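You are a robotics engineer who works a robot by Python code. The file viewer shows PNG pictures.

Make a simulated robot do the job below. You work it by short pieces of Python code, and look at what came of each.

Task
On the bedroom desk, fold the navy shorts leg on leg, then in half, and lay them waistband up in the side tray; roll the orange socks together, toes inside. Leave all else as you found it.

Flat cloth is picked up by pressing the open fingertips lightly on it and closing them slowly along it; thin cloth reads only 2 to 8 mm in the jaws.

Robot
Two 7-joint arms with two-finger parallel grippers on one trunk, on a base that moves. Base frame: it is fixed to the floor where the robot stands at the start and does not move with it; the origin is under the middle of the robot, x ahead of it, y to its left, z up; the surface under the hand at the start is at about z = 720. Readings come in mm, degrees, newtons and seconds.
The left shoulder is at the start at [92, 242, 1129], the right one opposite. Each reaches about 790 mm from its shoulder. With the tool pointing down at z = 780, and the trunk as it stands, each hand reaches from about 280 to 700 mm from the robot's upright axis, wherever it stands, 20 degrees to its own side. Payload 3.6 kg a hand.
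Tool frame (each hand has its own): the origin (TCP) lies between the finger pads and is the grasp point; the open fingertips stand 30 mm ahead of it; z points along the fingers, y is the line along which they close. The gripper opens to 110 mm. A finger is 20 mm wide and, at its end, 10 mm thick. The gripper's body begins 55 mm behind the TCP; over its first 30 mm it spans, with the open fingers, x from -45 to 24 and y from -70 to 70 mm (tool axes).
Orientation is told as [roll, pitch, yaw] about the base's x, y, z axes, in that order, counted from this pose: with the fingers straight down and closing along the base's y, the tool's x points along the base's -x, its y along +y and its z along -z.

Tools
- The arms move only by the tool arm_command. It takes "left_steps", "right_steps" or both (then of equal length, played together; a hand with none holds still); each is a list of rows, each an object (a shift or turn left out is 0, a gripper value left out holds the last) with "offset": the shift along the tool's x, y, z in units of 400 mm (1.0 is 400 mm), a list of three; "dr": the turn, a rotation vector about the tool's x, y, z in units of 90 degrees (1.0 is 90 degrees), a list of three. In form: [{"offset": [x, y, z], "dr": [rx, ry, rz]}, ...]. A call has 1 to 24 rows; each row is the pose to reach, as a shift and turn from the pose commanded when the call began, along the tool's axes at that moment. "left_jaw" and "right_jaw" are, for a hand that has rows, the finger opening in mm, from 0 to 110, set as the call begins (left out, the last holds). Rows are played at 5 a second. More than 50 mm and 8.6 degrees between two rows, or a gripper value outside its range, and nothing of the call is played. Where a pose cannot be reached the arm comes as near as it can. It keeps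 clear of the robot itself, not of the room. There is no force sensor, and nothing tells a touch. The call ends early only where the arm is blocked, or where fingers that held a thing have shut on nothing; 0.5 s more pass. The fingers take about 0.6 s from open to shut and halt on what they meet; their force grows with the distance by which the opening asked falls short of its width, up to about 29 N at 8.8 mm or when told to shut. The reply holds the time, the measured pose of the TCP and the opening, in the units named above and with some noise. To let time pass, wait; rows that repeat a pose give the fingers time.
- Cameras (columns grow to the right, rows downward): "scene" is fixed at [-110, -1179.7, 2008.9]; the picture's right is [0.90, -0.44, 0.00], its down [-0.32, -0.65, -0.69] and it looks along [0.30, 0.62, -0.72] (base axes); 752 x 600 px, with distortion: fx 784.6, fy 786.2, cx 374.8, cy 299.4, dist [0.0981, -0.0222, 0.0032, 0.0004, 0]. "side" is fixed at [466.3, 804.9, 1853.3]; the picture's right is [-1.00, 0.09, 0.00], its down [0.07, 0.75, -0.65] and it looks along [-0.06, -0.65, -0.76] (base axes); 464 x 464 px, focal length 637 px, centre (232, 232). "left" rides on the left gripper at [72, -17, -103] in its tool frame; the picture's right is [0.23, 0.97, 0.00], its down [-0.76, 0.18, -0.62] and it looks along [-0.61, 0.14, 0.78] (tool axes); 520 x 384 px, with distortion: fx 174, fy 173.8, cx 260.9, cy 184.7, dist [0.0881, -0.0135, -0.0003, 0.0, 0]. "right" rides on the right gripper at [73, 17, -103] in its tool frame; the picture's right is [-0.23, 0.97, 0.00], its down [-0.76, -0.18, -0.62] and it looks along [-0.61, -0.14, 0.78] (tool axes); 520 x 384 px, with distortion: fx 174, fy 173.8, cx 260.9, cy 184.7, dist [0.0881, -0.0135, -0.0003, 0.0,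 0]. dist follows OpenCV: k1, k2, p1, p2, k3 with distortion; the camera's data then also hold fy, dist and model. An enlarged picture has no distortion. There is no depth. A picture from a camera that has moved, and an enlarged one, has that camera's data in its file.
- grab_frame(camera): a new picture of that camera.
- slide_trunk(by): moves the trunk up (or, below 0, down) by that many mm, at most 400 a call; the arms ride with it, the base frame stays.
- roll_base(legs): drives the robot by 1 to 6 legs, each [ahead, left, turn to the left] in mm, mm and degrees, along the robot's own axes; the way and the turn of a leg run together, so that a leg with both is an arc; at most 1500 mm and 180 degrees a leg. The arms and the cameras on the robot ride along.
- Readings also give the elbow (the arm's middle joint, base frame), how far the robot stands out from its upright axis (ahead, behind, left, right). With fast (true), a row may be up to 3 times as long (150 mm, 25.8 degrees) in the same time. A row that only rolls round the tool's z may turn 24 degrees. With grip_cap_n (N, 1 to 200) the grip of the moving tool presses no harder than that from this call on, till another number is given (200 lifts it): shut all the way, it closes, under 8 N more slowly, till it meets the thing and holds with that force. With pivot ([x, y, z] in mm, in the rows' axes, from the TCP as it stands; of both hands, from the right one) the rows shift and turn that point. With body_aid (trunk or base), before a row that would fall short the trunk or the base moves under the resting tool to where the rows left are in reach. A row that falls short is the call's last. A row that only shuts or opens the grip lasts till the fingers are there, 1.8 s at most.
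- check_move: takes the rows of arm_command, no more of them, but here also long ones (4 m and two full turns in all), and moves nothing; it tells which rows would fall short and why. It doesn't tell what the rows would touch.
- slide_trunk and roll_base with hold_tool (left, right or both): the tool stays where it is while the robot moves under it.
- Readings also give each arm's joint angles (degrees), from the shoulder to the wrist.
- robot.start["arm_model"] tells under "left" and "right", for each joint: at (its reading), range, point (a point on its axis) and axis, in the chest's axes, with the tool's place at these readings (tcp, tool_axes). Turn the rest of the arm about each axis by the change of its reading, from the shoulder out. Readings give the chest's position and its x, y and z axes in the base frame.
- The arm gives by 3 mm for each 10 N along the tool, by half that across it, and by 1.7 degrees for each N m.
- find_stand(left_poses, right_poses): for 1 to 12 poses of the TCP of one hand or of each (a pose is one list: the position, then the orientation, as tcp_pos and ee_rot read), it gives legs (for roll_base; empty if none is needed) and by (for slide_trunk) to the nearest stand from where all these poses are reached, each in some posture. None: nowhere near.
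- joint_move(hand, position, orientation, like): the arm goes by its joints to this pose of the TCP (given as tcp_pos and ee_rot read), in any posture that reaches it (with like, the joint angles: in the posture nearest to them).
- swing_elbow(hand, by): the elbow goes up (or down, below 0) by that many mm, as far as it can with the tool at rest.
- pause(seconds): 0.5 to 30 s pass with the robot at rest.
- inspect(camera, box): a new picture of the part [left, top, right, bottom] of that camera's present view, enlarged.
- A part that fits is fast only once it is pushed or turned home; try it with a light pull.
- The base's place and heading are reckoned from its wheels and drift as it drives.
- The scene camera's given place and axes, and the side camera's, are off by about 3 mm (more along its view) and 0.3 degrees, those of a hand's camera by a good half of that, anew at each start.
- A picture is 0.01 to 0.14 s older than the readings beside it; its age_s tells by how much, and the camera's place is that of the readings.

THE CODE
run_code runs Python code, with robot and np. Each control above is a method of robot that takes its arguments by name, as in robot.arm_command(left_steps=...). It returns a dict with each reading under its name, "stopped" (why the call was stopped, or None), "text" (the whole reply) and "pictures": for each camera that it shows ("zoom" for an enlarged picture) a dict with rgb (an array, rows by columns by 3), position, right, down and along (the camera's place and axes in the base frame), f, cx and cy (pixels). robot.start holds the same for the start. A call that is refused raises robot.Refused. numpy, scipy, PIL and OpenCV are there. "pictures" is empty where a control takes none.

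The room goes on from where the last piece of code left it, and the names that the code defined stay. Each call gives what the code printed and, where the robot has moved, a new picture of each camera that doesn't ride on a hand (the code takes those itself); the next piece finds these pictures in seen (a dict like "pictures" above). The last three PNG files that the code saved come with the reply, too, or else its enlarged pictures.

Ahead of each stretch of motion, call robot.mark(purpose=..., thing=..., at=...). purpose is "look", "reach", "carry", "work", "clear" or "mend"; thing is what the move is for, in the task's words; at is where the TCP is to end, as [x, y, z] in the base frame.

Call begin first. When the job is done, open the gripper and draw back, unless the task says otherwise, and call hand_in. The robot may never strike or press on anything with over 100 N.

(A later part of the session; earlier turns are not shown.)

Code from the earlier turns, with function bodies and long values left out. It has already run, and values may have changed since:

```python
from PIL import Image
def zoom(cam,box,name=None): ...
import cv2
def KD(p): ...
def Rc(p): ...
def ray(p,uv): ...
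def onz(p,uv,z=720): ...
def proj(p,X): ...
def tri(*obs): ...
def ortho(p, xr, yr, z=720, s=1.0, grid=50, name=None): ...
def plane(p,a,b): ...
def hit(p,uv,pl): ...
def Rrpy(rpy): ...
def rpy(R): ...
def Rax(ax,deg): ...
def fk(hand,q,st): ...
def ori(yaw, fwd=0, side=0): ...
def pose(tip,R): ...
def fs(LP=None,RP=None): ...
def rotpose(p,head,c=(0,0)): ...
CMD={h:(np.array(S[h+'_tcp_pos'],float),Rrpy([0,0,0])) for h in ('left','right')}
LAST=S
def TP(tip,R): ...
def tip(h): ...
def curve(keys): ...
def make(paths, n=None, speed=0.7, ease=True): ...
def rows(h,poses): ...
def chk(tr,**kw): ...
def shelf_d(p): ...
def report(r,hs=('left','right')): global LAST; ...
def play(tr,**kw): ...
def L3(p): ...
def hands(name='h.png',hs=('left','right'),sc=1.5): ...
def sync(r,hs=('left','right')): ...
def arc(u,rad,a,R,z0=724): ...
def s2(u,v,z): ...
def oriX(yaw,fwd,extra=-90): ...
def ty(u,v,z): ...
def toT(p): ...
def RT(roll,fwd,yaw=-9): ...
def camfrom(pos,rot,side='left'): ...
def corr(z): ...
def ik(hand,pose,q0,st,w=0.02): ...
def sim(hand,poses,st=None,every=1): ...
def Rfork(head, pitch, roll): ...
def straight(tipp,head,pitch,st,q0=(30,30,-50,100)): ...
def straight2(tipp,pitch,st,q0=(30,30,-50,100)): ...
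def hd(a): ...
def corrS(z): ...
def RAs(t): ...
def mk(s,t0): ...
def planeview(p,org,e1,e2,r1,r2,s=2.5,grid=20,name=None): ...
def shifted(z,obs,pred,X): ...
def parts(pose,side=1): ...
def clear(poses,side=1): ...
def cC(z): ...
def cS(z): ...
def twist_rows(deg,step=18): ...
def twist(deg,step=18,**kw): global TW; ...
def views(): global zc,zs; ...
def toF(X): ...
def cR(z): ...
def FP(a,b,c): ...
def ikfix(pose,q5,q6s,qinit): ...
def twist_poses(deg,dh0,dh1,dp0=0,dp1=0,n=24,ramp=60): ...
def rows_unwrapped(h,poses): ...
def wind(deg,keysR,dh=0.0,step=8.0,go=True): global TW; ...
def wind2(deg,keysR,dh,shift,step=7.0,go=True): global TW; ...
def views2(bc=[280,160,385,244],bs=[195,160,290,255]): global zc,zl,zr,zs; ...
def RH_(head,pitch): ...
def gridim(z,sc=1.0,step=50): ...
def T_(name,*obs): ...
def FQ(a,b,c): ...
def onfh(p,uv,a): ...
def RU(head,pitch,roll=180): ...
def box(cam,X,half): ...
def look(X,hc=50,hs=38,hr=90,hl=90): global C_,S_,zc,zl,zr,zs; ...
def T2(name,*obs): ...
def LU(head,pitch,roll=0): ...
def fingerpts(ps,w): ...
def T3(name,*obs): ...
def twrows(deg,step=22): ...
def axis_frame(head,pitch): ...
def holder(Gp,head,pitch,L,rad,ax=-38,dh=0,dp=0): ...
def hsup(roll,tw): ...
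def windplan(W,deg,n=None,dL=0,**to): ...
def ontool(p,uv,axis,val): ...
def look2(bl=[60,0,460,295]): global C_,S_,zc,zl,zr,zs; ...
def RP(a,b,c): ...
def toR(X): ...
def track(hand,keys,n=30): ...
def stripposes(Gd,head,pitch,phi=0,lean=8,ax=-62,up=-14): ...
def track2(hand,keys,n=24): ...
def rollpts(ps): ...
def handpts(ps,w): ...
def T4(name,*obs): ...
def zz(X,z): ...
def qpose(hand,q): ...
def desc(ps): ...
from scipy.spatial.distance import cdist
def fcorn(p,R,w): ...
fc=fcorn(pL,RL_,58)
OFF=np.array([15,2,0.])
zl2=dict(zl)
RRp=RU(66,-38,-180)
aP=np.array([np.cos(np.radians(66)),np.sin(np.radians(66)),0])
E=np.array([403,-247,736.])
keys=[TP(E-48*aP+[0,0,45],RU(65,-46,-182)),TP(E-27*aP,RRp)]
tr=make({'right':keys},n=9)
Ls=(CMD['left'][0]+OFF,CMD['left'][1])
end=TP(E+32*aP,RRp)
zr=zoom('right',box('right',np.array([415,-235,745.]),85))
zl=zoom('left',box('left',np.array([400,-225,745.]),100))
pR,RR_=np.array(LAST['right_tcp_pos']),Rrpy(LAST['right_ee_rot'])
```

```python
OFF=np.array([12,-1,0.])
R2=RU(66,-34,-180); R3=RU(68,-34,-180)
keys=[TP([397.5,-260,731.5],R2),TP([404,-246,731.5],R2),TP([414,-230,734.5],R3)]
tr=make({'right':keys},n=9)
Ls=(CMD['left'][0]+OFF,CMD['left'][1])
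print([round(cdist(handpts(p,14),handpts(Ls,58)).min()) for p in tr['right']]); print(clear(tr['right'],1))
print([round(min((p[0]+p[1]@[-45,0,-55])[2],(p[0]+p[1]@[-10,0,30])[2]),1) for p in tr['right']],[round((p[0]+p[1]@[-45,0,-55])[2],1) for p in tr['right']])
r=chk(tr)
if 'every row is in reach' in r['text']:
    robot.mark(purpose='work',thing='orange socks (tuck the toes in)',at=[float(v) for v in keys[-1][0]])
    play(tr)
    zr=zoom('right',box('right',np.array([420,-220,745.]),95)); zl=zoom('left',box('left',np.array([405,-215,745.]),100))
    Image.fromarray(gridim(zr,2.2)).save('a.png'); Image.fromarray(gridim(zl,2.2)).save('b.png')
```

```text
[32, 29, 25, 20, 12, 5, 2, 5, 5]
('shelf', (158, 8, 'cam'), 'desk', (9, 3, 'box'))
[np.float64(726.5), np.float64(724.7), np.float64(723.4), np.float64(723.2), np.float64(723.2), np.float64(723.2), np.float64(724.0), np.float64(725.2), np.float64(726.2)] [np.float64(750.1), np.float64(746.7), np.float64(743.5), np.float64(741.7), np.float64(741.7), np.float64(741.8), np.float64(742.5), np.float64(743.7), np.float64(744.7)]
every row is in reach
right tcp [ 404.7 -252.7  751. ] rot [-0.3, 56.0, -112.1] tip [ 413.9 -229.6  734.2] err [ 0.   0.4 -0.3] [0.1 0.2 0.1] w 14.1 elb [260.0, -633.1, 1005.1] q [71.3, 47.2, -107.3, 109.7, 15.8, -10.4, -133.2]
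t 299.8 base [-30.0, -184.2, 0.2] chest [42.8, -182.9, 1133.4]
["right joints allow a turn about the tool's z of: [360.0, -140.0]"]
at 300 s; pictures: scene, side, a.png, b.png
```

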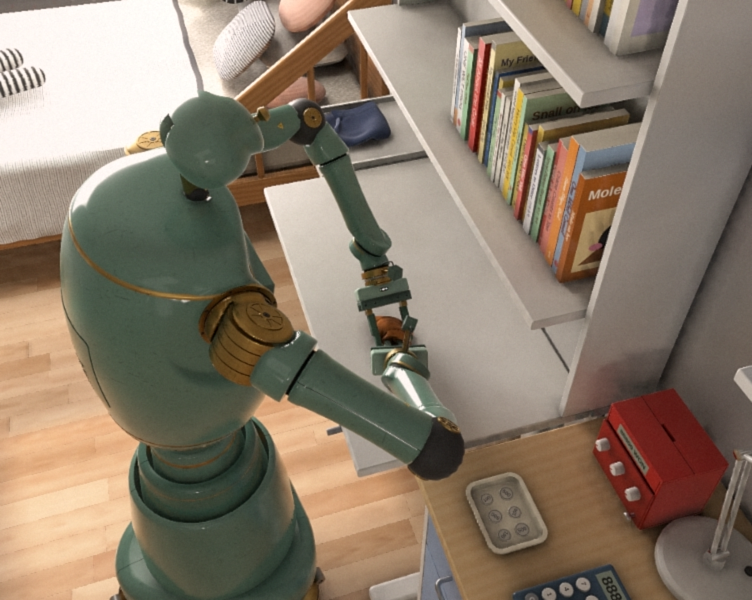

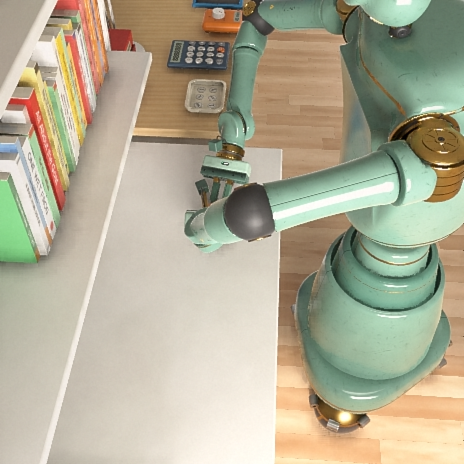

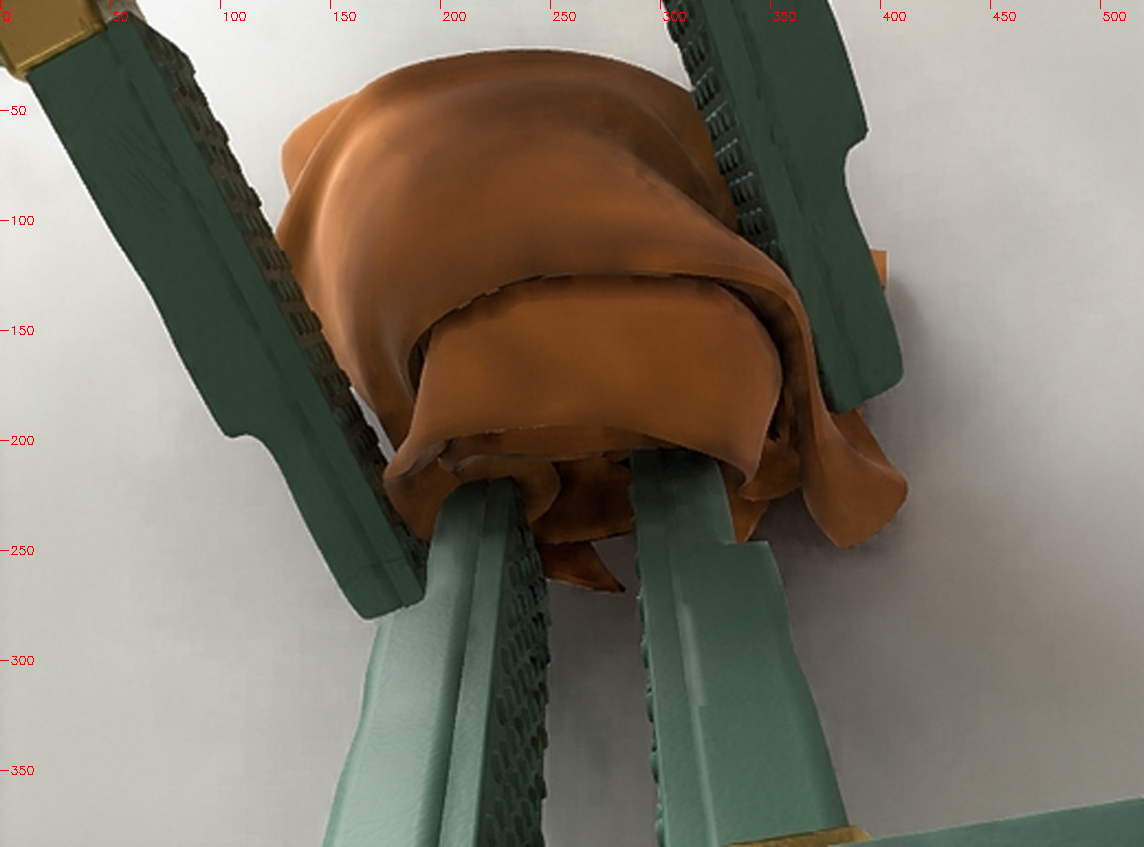

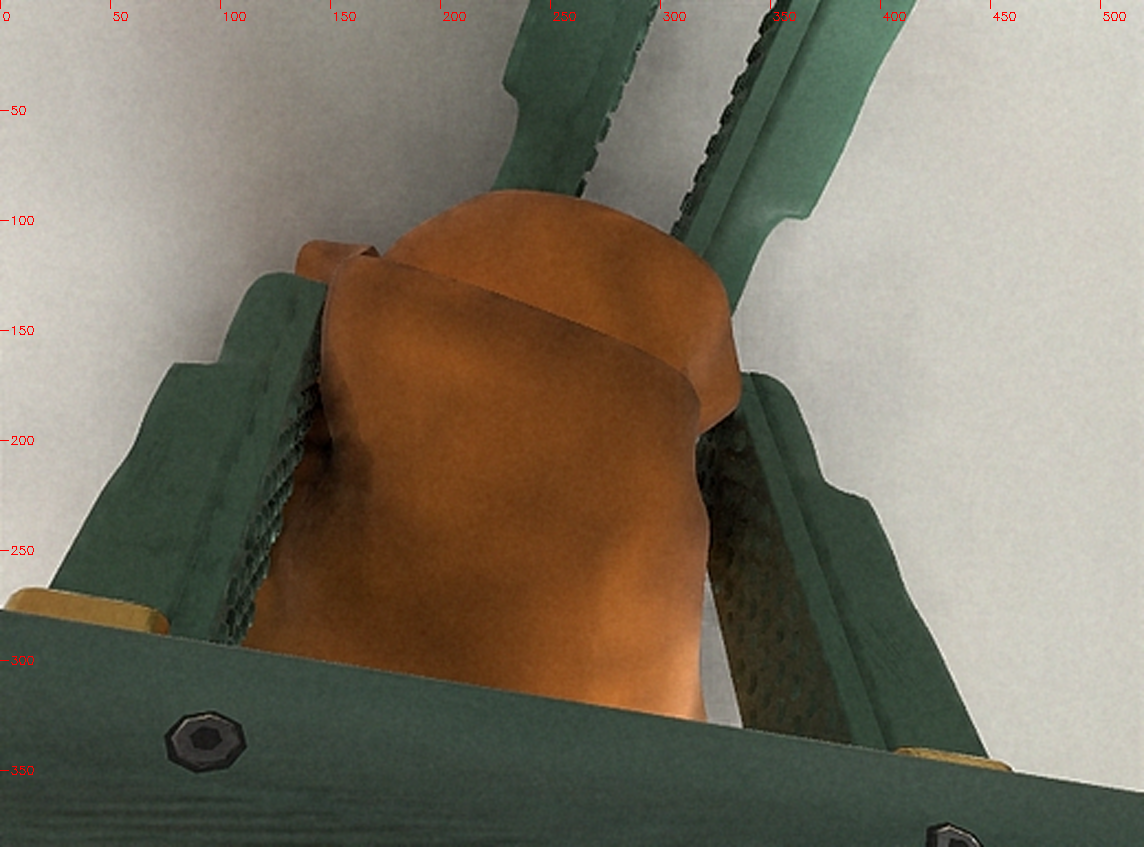

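```python
zr2,zl_2=zr,zl
zc=zoom('scene',box('scene',np.array([415,-205,750.]),45)); Image.fromarray(gridim(zc,1.3)).save('c.png')
fl=robot.grab_frame(camera='left')['pictures']['left']; fr=robot.grab_frame(camera='right')['pictures']['right']
Image.fromarray(np.hstack([gridim(fl,1.5),gridim(fr,1.5)])).save('d.png')
zl2=dict(zl); zl2['position']=np.array(zl['position'])+OFF
for nm,a,b in [('t1 near corner',(176,215),(337,182)),('t1 top',(265,194),(262,88)),('outer top',(280,125),(228,133)),('outer near',(192,155),(315,175)),('cuff',(385,248),(140,110))]:
    print(nm,tri((zr,a),(zl2,b)))
for nm,uv in {'horn low':(284,268),'toe up edge':(265,245),'back top':(240,22),'heel':(128,70)}.items(): print(nm,[onz(zr,uv,z)[:2].round(1).tolist() for z in (722,730,745,760,775,790)])
```

```text
t1 near corner (array([ 396. , -217.8,  752.5]), [0.7, 0.7])
t1 top (array([ 419.7, -236.5,  766.8]), [2.3, 2.3])
outer top (array([ 430.5, -222.7,  769. ]), [0.8, 0.8])
outer near (array([ 407.9, -214.3,  766.3]), [0.4, 0.4])
cuff (array([ 450.1, -248.8,  723.5]), [4.6, 4.6])
horn low [[415.4, -235.1], [414.8, -238.7], [413.5, -245.3], [412.3, -252.0], [411.1, -258.6], [409.8, -265.3]]
toe up edge [[414.2, -224.3], [413.6, -228.5], [412.5, -236.2], [411.4, -244.0], [410.3, -251.7], [409.2, -259.5]]
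back top [[453.5, -133.8], [450.8, -142.9], [445.7, -159.9], [440.6, -176.8], [435.4, -193.8], [430.3, -210.8]]
heel [[405.5, -124.2], [405.4, -133.8], [405.2, -151.7], [405.0, -169.7], [404.7, -187.6], [404.5, -205.6]]
at 300 s; pictures: c.png, d.png
```

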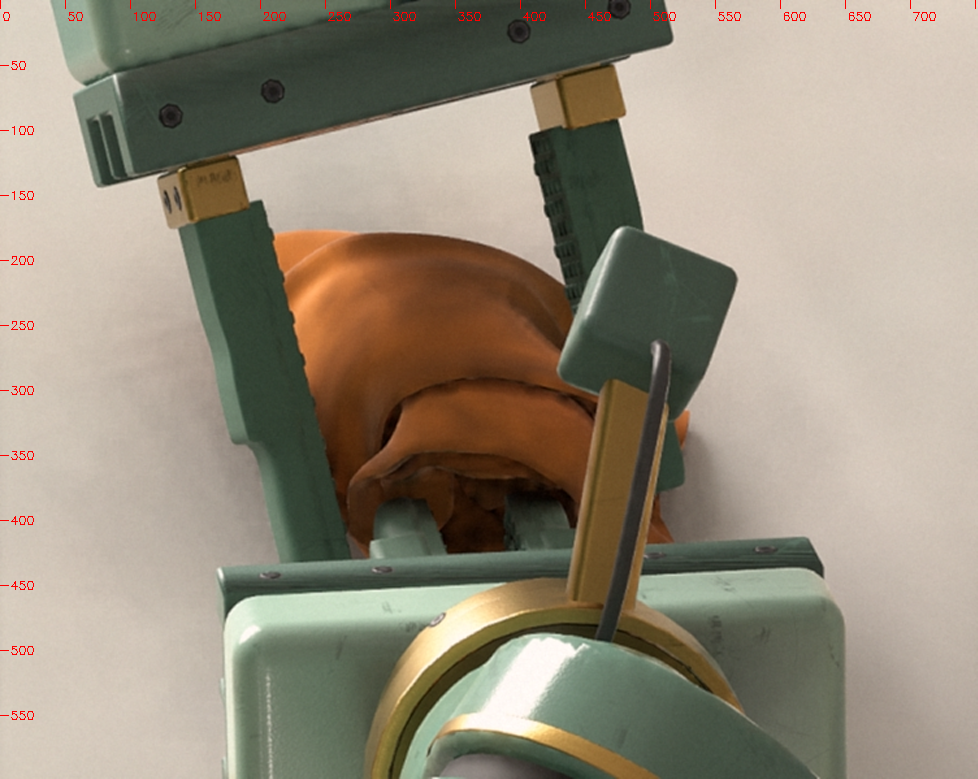

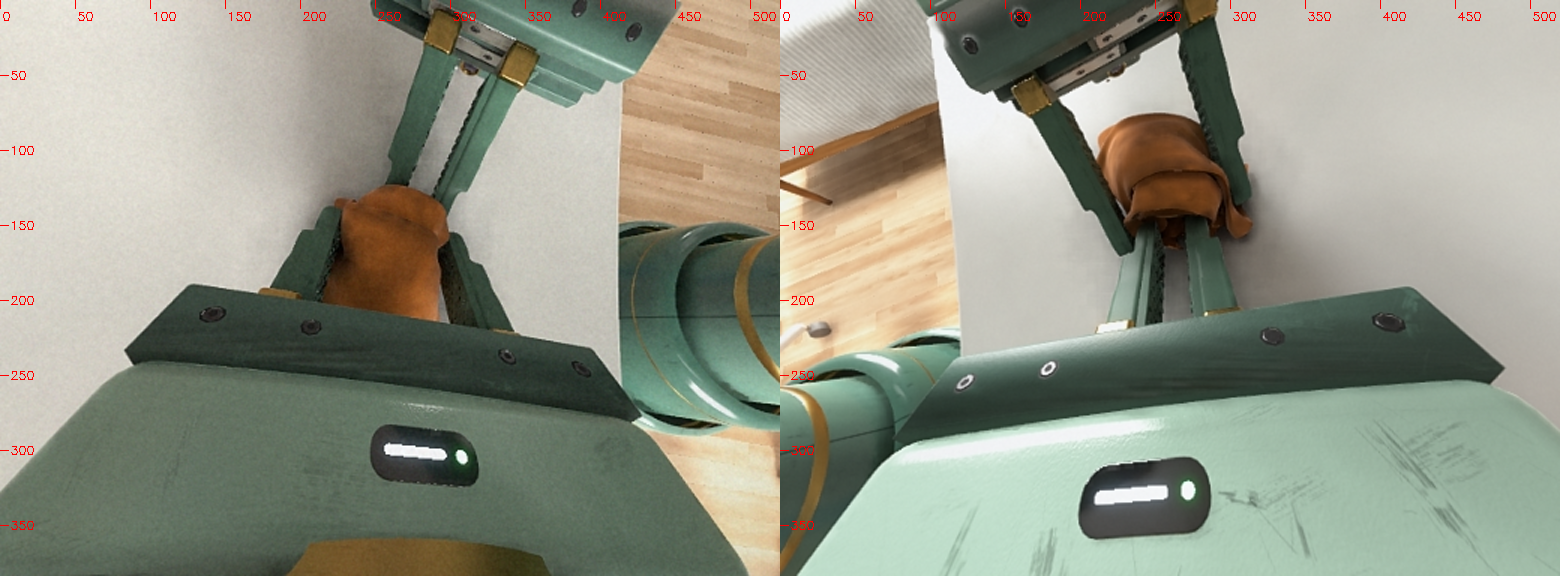

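```python
RL2=LU(-99,-29,0); R4=RU(76,-34,-180)
kl=[TP([410,-225,734],RL2)]; kr=[TP([421,-229.5,735],R4)]
tr=make({'left':kl,'right':kr},n=5)
sim('left',tr['left'],every=2); print(clear(tr['left'],-1),clear(tr['right'],1))
print([round(cdist(handpts(p,14),handpts((l[0]+OFF,l[1]),56)).min()) for p,l in zip(tr['right'],tr['left'])])
r=chk(tr)
if 'every row is in reach' in r['text']:
    robot.mark(purpose='work',thing='orange socks (grip the roll along its length)',at=[float(v) for v in kl[-1][0]])
    play(tr,left_jaw=55,grip_cap_n=7)
    zr=zoom('right',box('right',np.array([420,-215,745.]),100)); zl=zoom('left',box('left',np.array([405,-210,745.]),105))
    Image.fromarray(gridim(zr,2.2)).save('a.png'); Image.fromarray(gridim(zl,2.2)).save('b.png')
```

```text
0 [  99.   13. -140.   88. -145.  -23.   50.] e 0.0 elb [ 367.  114. 1094.] wr [437. -55. 869.] shelf 159
2 [  95.   16. -138.   86. -145.  -28.   48.] e 0.0 elb [ 361.  128. 1074.] wr [439. -43. 854.] shelf 159
4 [  92.   18. -135.   84. -144.  -33.   47.] e 0.0 elb [ 356.  136. 1059.] wr [440. -35. 841.] shelf 159
('shelf', (145, 0, 'cam'), 'desk', (1, 4, 'box')) ('shelf', (143, 4, 'cam'), 'desk', (12, 0, 'box'))
[5, 6, 8, 10, 11]
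every row is in reach
left tcp [ 415.  -198.8  748.7] rot [-0.4, 61.1, 80.9] tip [ 411.1 -224.8  734.2] err [0.9 0.3 0.2] [-0.1 -0.2  0.3] w 54.7 elb [353.9, 139.9, 1056.1] q [91.1, 18.6, -133.7, 83.8, -147.0, -31.8, 48.5]
right tcp [ 415.1 -254.   752. ] rot [0.5, 56.1, -103.4] tip [ 421.1 -229.8  735.3] err [ 0.1 -0.4  0.2] [ 0.  -0.3  0.2] w 13.8 elb [290.1, -618.1, 1035.9] q [82.4, 43.3, -119.2, 104.2, 15.0, 2.2, -136.1]
t 301.5 base [-30.0, -184.2, 0.2] chest [42.6, -182.9, 1133.6]
["left joints allow a turn about the tool's z of: [230.0, -130.0]", "right joints allow a turn about the tool's z of: [360.0, -120.0]"]
at 302 s; pictures: scene, side, a.png, b.png
```

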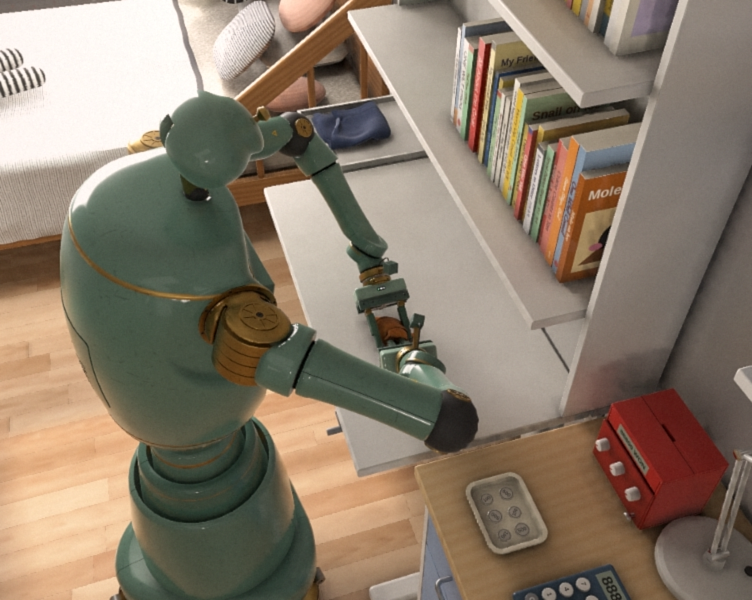

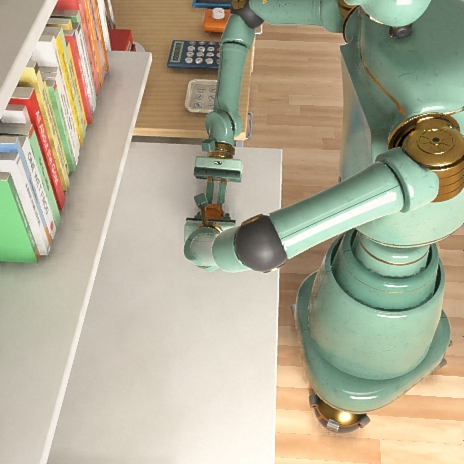

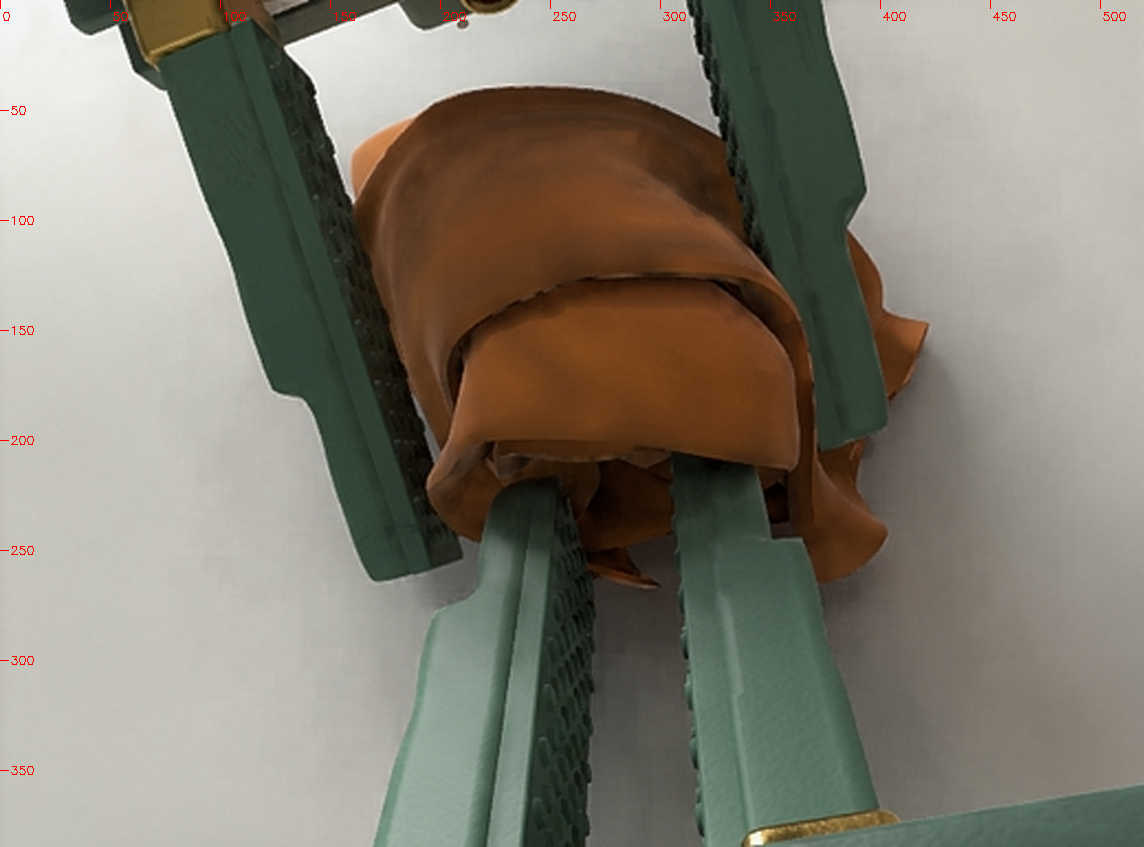

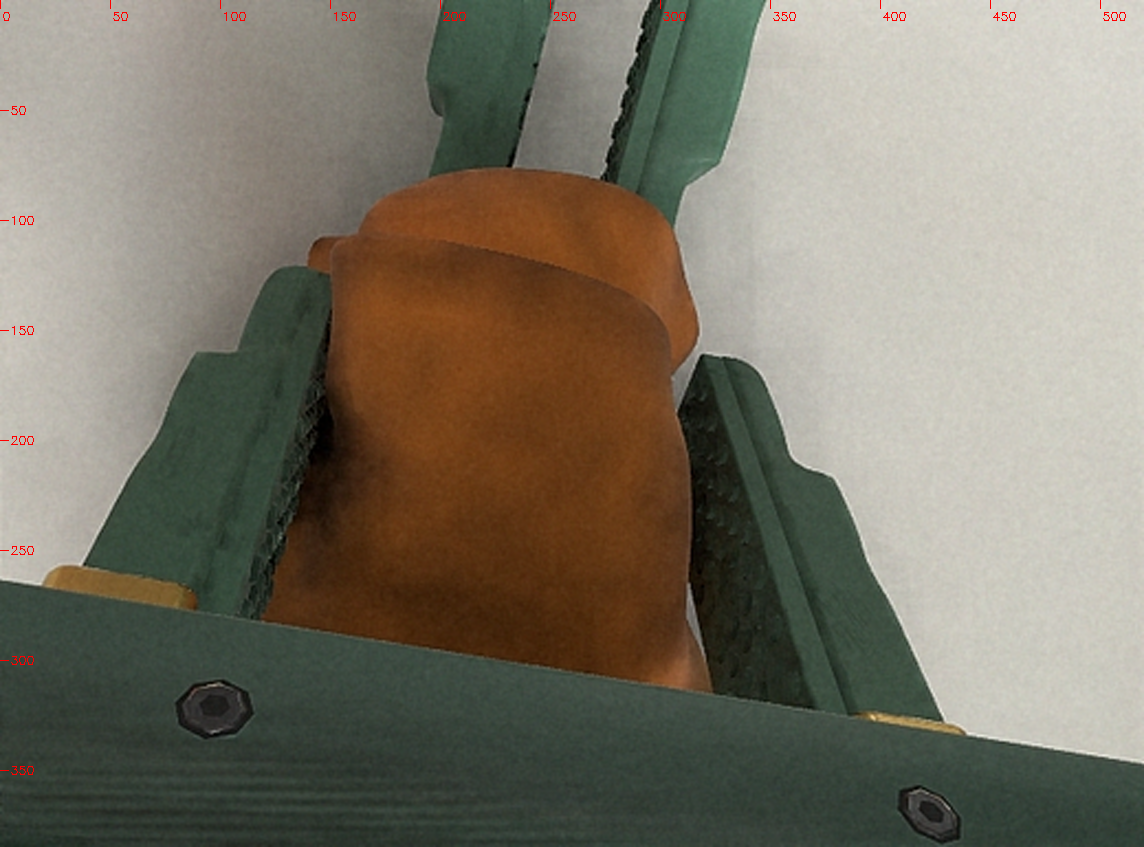

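```python
kr=[TP([419,-245,736],R4),TP([416,-272,745],RU(76,-36,-180))]
tr=make({'right':kr},n=5,ease=False); tr['left']=[CMD['left']]*5
r=chk(tr)
if 'every row is in reach' in r['text']:
    robot.mark(purpose='work',thing='orange socks (grip the roll, poking hand out)',at=[float(v) for v in kr[-1][0]])
    play(tr,left_jaw=40,grip_cap_n=6)
    zr=zoom('right',box('right',np.array([420,-215,745.]),80)); zl=zoom('left',box('left',np.array([405,-210,745.]),105))
    Image.fromarray(gridim(zr,2.2)).save('a.png'); Image.fromarray(gridim(zl,2.2)).save('b.png')
    zc=zoom('scene',box('scene',np.array([415,-205,750.]),45)); Image.fromarray(gridim(zc,1.3)).save('c.png')
```

```text
every row is in reach
right tcp [ 410.6 -295.   762.9] rot [-0.1, 54.3, -104.1] tip [ 416.5 -271.4  745.4] err [0.5 0.5 0.3] [ 0.3 -0.  -0. ] w 14.1 elb [280.1, -640.9, 1065.0] q [89.1, 48.5, -126.0, 107.4, 12.9, 5.7, -134.9]
left tcp [ 415.  -198.8  748.9] rot [-0.6, 61.1, 80.7] tip [ 411.1 -224.8  734.4] err [0.9 0.3 0.4] [-0.1 -0.3  0.2] w 37.8 elb [353.9, 139.9, 1056.1] q [91.1, 18.7, -133.6, 83.9, -146.9, -31.6, 48.2]
t 303.1 base [-30.0, -184.2, 0.2] chest [42.7, -182.7, 1133.6]
["left joints allow a turn about the tool's z of: [230.0, -130.0]", "right joints allow a turn about the tool's z of: [360.0, -110.0]"]
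at 303 s; pictures: scene, side, a.png, b.png, c.png
```

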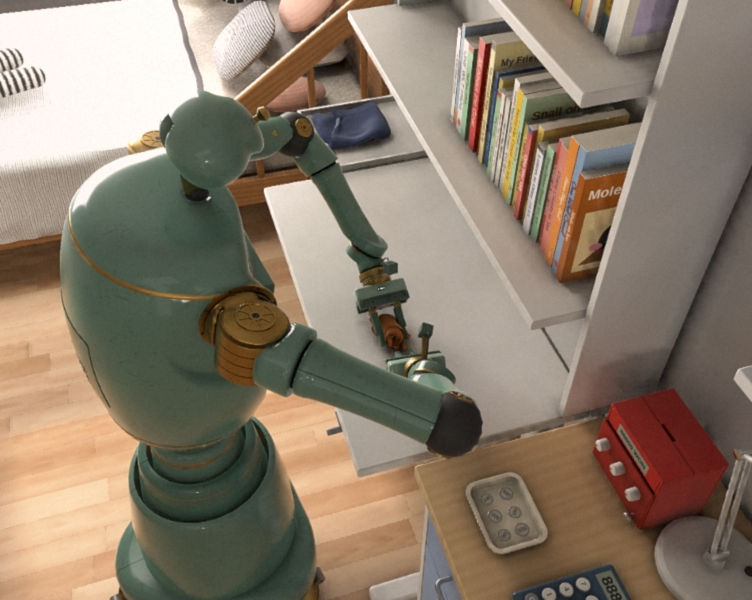

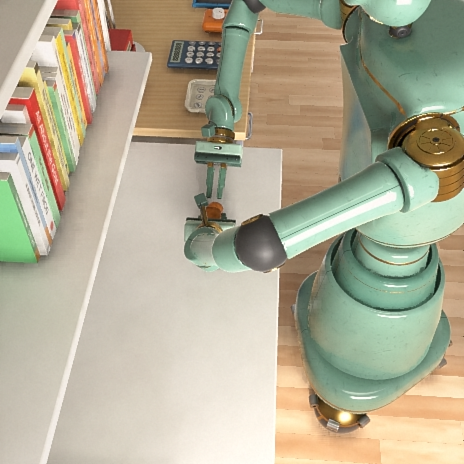

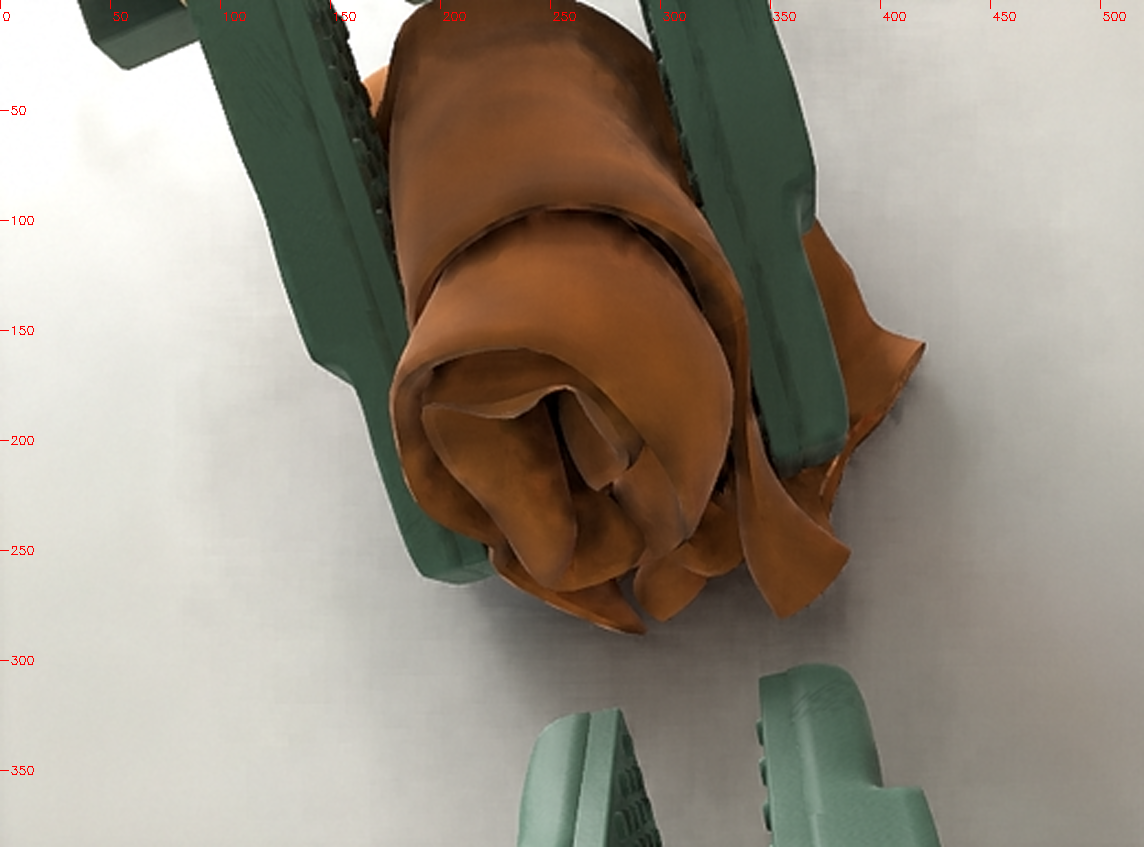

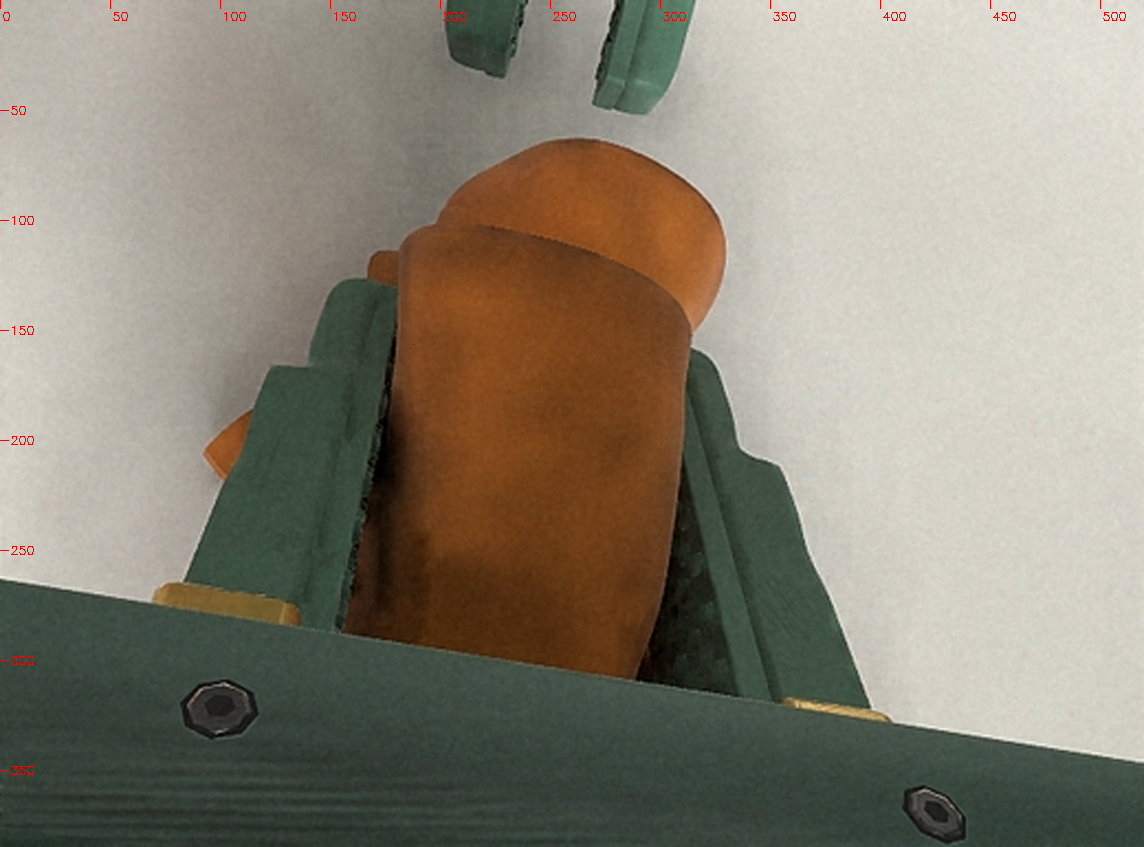

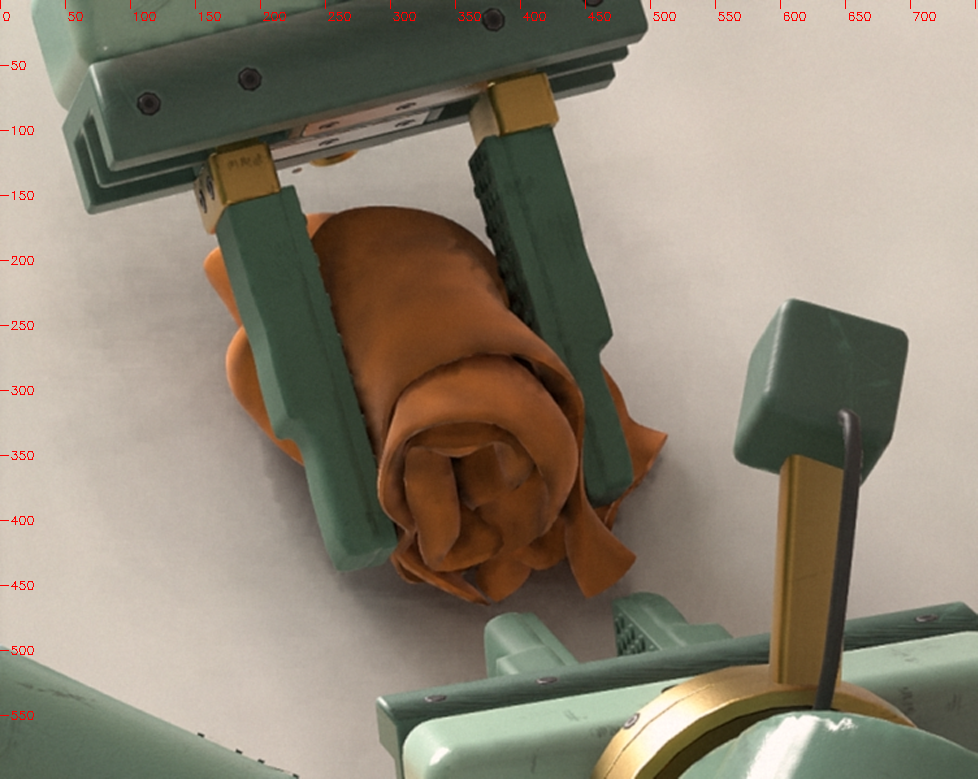

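```python
kl=[TP([410,-225,742],LU(-99,-30,-2)),TP([408,-223,762],LU(-99,-32,-18)),TP([406,-221,772],LU(-99,-35,-55)),TP([409,-220,760],LU(-99,-36,-90))]
kr=[TP([420,-276,752],RU(78,-37,-180)),TP([430,-282,768],RU(82,-41,-180)),TP([444,-282,785],RU(88,-46,-180)),TP([455,-272,790],RU(92,-50,-180))]
tr=make({'left':kl,'right':kr},n=16)
sim('left',tr['left'],every=4); sim('right',tr['right'],every=4); print(clear(tr['left'],-1),clear(tr['right'],1))
print([round(cdist(handpts(p,14),handpts((l[0]+OFF,l[1]),20)).min()) for p,l in zip(tr['right'],tr['left'])])
print([round(handpts(l,20)[:,2].min()) for l in tr['left']])
print([np.round(l[0]+30*l[1][:,2]).tolist() for l in tr['left'][:5]])
r=chk(tr)
```

```text
0 [  94.   18. -135.   86. -146.  -30.   52.] e 0.0 elb [ 358.  138. 1070.] wr [440. -37. 855.] shelf 159
4 [ 101.   17. -140.   92. -138.  -28.   69.] e 0.0 elb [ 364.  133. 1105.] wr [436. -39. 883.] shelf 162
8 [ 106.   14. -145.   94. -129.  -28.   91.] e 0.0 elb [ 368.  118. 1129.] wr [434. -43. 897.] shelf 164
12 [ 107.   12. -147.   94. -124.  -29.  114.] e 0.0 elb [ 370.  108. 1133.] wr [435. -44. 895.] shelf 163
15 [ 106.   11. -147.   92. -125.  -29.  128.] e 0.0 elb [ 370.  106. 1128.] wr [437. -44. 889.] shelf 161
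0 [  96.   46. -132.  107.   12.    9. -133.] e 0.0 elb [ 292. -634. 1089.] wr [ 386. -448.  888.] shelf 148
4 [ 108.   40. -143.  106.   11.   14. -129.] e 0.0 elb [ 316. -609. 1137.] wr [ 413. -445.  919.] shelf 122
8 [ 114.   35. -147.  103.    4.   19. -121.] e 0.0 elb [ 329. -587. 1164.] wr [ 436. -436.  941.] shelf 101
12 [ 116.   31. -147.  101.   -6.   22. -112.] e 0.0 elb [ 336. -571. 1174.] wr [ 452. -423.  954.] shelf 86
15 [ 116.   29. -147.  100.   -9.   24. -110.] e 0.0 elb [ 341. -561. 1178.] wr [ 460. -413.  959.] shelf 80
('shelf', (107, 7, 'cam'), 'desk', (14, 0, 'box')) ('shelf', (34, 15, 'wrist'), 'desk', (39, 0, 'box'))
[39, 41, 42, 44, 44, 44, 44, 43, 43, 42, 41, 39, 38, 37, 37, 37]
[735, 741, 746, 749, 750, 751, 752, 752, 752, 753, 752, 750, 749, 747, 745, 743]
[[410.0, -225.0, 745.0], [410.0, -224.0, 752.0], [409.0, -224.0, 758.0], [408.0, -223.0, 762.0], [408.0, -223.0, 765.0]]
every row is in reach
at 303 s; pictures: scene, side
```

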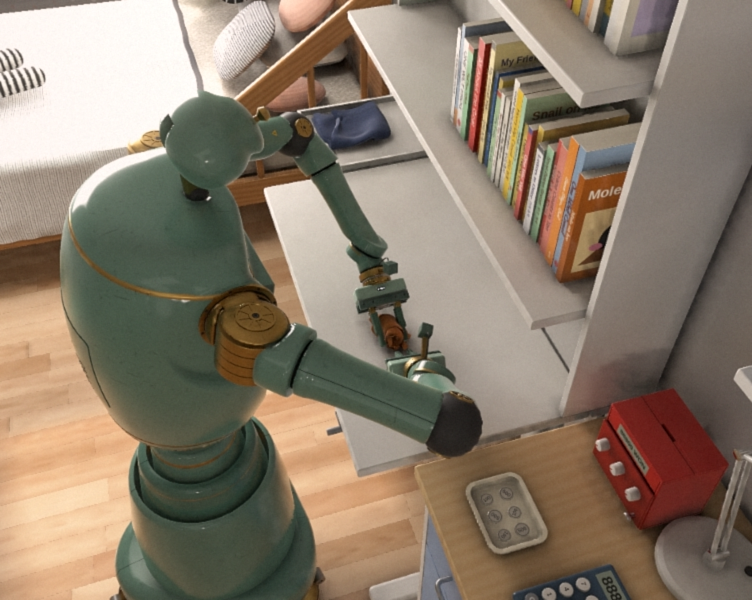

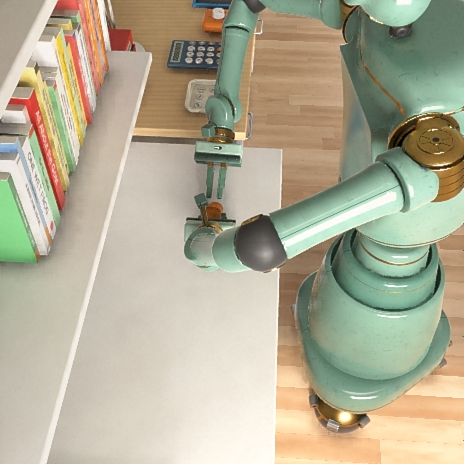

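```python
kl=[TP([409,-225,745],LU(-99,-30,-3)),TP([405,-223,762],LU(-99,-32,-18)),TP([400,-221,772],LU(-99,-35,-55)),TP([400,-220,760],LU(-99,-36,-90))]
kr=[TP([419,-276,752],RU(77,-37,-180)),TP([426,-282,768],RU(79,-40,-180)),TP([436,-282,783],RU(82,-44,-180)),TP([444,-274,788],RU(85,-47,-180))]
tr=make({'left':kl,'right':kr},n=16)
l0,r0=CMD['left'],CMD['right']
tr['left']=[(l0[0]+[0,0,d],l0[1]) for d in (0.5,2,5)]+tr['left']; tr['right']=[(r0[0]+[0,-d/2,d/2],r0[1]) for d in (0.5,2,4)]+tr['right']
print(clear(tr['left'],-1),clear(tr['right'],1))
print(min(cdist(handpts(p,14),handpts((l[0]+OFF,l[1]),20)).min() for p,l in zip(tr['right'],tr['left'])))
r=chk(tr)
if 'every row is in reach' in r['text']:
    robot.mark(purpose='work',thing='orange socks (turn the roll cuffs-down)',at=[float(v) for v in kl[-1][0]])
    play(tr,left_jaw=0,grip_cap_n=16)
    zr=zoom('right',box('right',np.array([415,-210,765.]),85)); zl=zoom('left',box('left',np.array([400,-205,765.]),120))
    Image.fromarray(gridim(zr,2.2)).save('a.png'); Image.fromarray(gridim(zl,2.2)).save('b.png')
    zc=zoom('scene',box('scene',np.array([405,-205,760.]),45)); Image.fromarray(gridim(zc,1.3)).save('c.png')
```

```text
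('shelf', (111, 10, 'cam'), 'desk', (2, 0, 'box')) ('shelf', (62, 18, 'wrist'), 'desk', (27, 0, 'box'))
35.542771479079526
every row is in reach
left tcp [ 404.6 -196.5  777.7] rot [54.1, 0.3, 171.2] tip [ 401.  -220.5  760.1] err [ 0.8 -0.5  0.1] [-0.1 -0.3  0.2] w 19.2 elb [369.1, 114.9, 1125.0] q [105.2, 13.0, -145.4, 94.8, -125.9, -26.2, 124.7]
right tcp [ 442.9 -294.5  810.9] rot [0.0, 43.2, -94.7] tip [ 444.6 -274.   789. ] err [ 0.7 -0.1  1. ] [ 0.2 -0.   0.3] w 14.1 elb [331.9, -580.1, 1171.9] q [115.9, 33.1, -147.4, 105.7, 5.4, 14.8, -117.1]
t 308.2 base [-29.9, -184.2, 0.2] chest [43.3, -182.9, 1132.7]
["left joints allow a turn about the tool's z of: [320.0, -50.0]", "right joints allow a turn about the tool's z of: [290.0, -110.0]"]
at 309 s; pictures: scene, side, a.png, b.png, c.png
```

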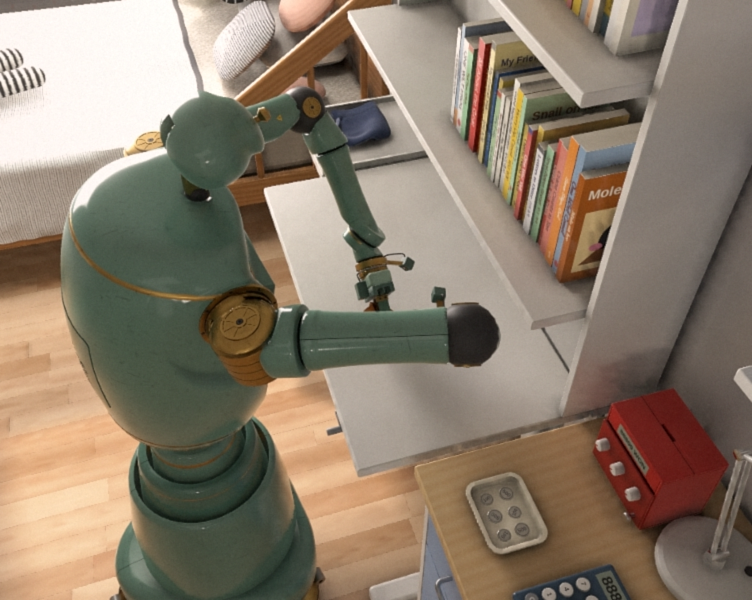

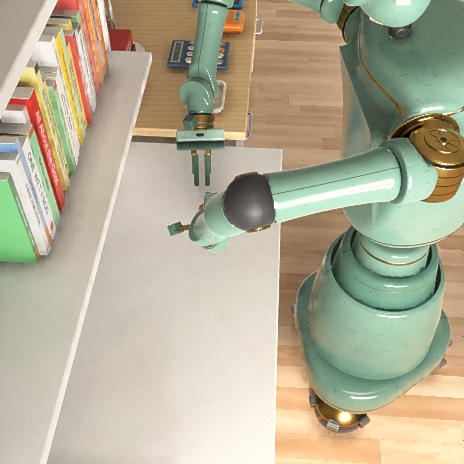

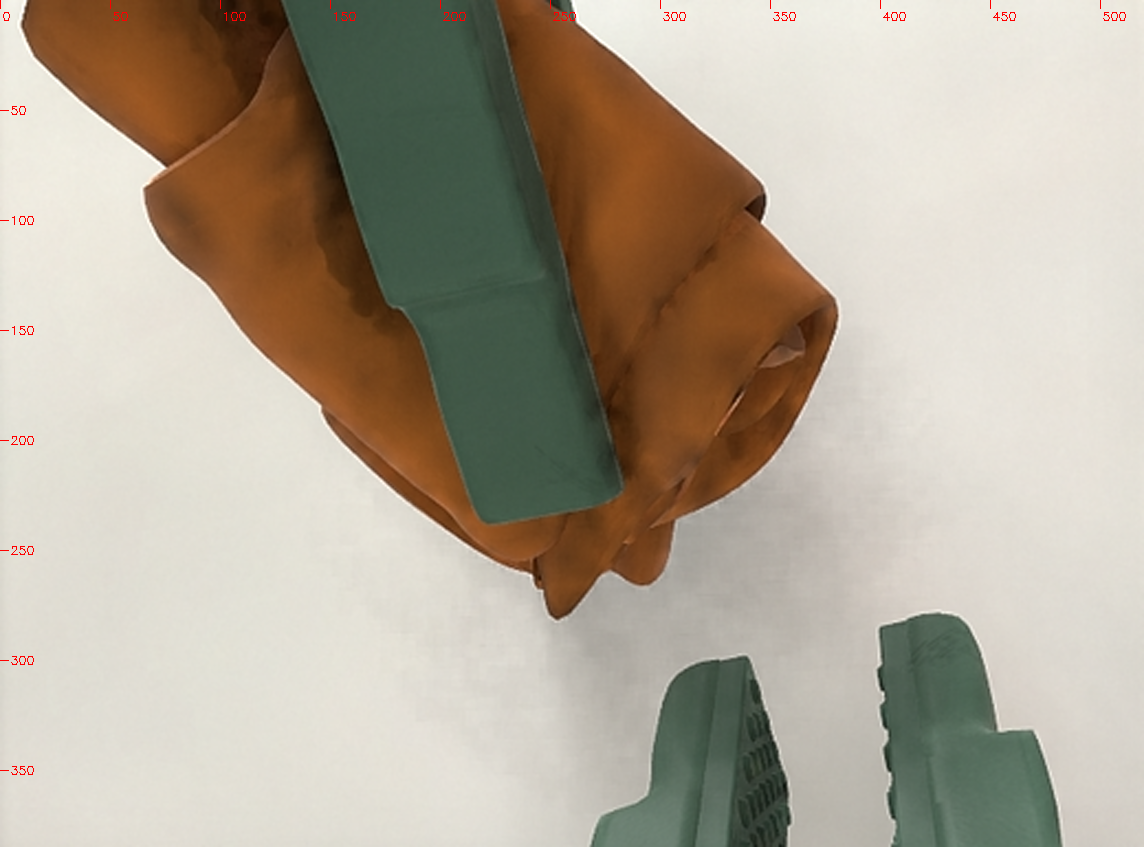

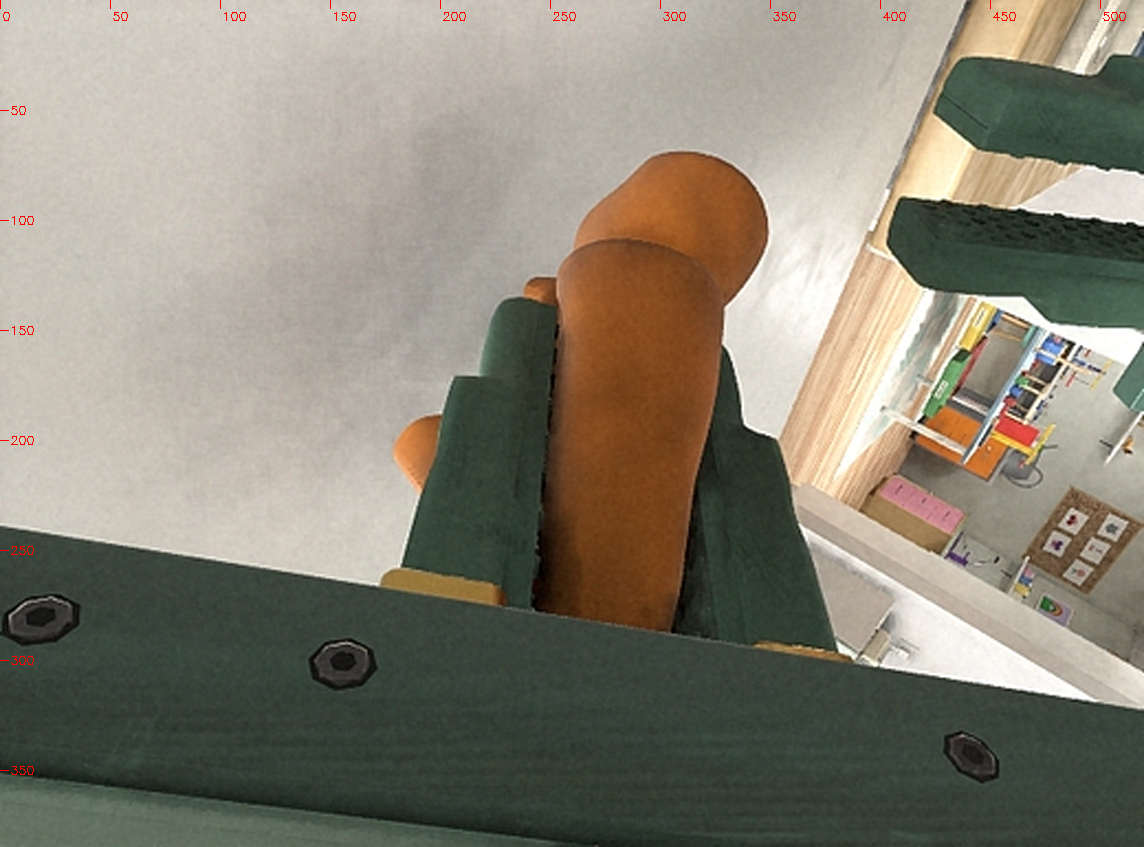

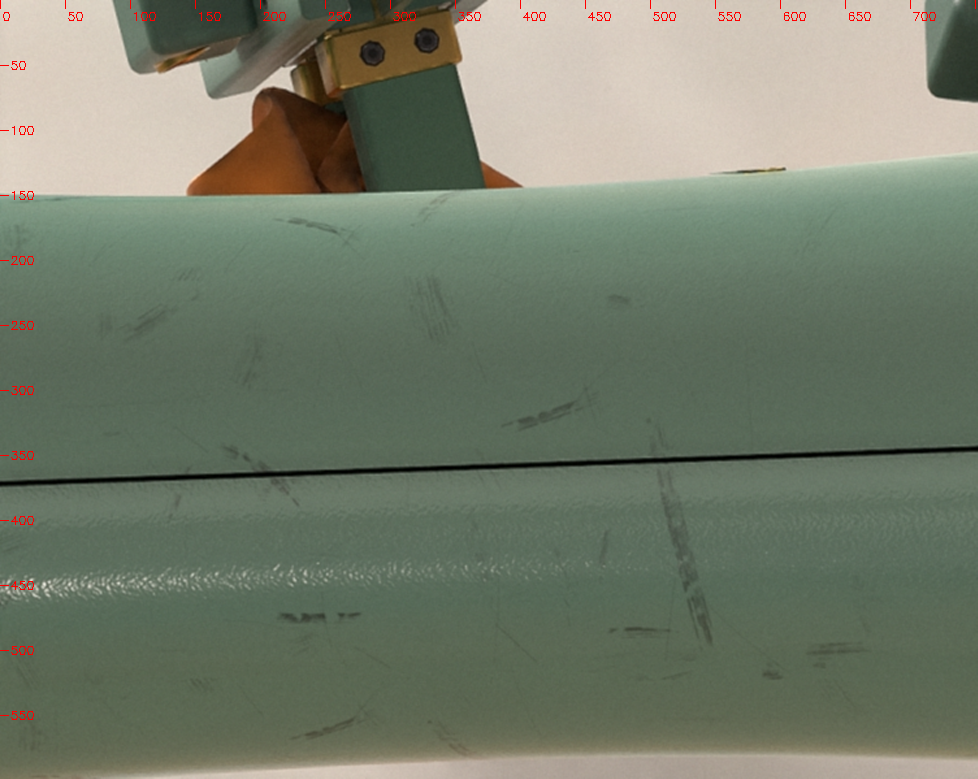

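```python
zr=zoom('right',box('right',np.array([410,-195,775.]),125))
pL,RL_=np.array(LAST['left_tcp_pos']),Rrpy(LAST['left_ee_rot'])
im=gridim(zr,2.2)
for o,col in((OFF,(255,255,0)),):
    for s in (-1,1):
        for a in(-10,10):
            for zz in (30,-55):
                X=pL+o+RL_@[a,s*(10+(10 if zz>0 else 15)),zz]; u=proj(zr,X)*2.2; cv2.circle(im,(int(u[0]),int(u[1])),3,col,-1); print(s,a,zz,X.round(1),(u/2.2).round())
Image.fromarray(im).save('a.png')
print(RL_.round(3), zr['position'])
```

```text
-1 -10 30 [ 405.  -208.4  743.9] [274. 244.]
-1 -10 -55 [ 415.7 -137.4  789.6] [222.  44.]
-1 10 30 [ 424.7 -211.5  744. ] [310. 238.]
-1 10 -55 [ 435.5 -140.5  789.8] [265.  32.]
1 -10 30 [ 401.2 -231.6  776.3] [251. 264.]
1 -10 -55 [ 411.  -166.4  830.1] [165.  10.]
1 10 30 [ 421.  -234.6  776.4] [293. 257.]
1 10 -55 [ 430.8 -169.4  830.3] [222.  -6.]
[[ 0.988 -0.094 -0.121]
 [-0.153 -0.579 -0.801]
 [ 0.005  0.81  -0.586]] [ 456.8 -312.4  935.4]
at 309 s; pictures: a.png
```

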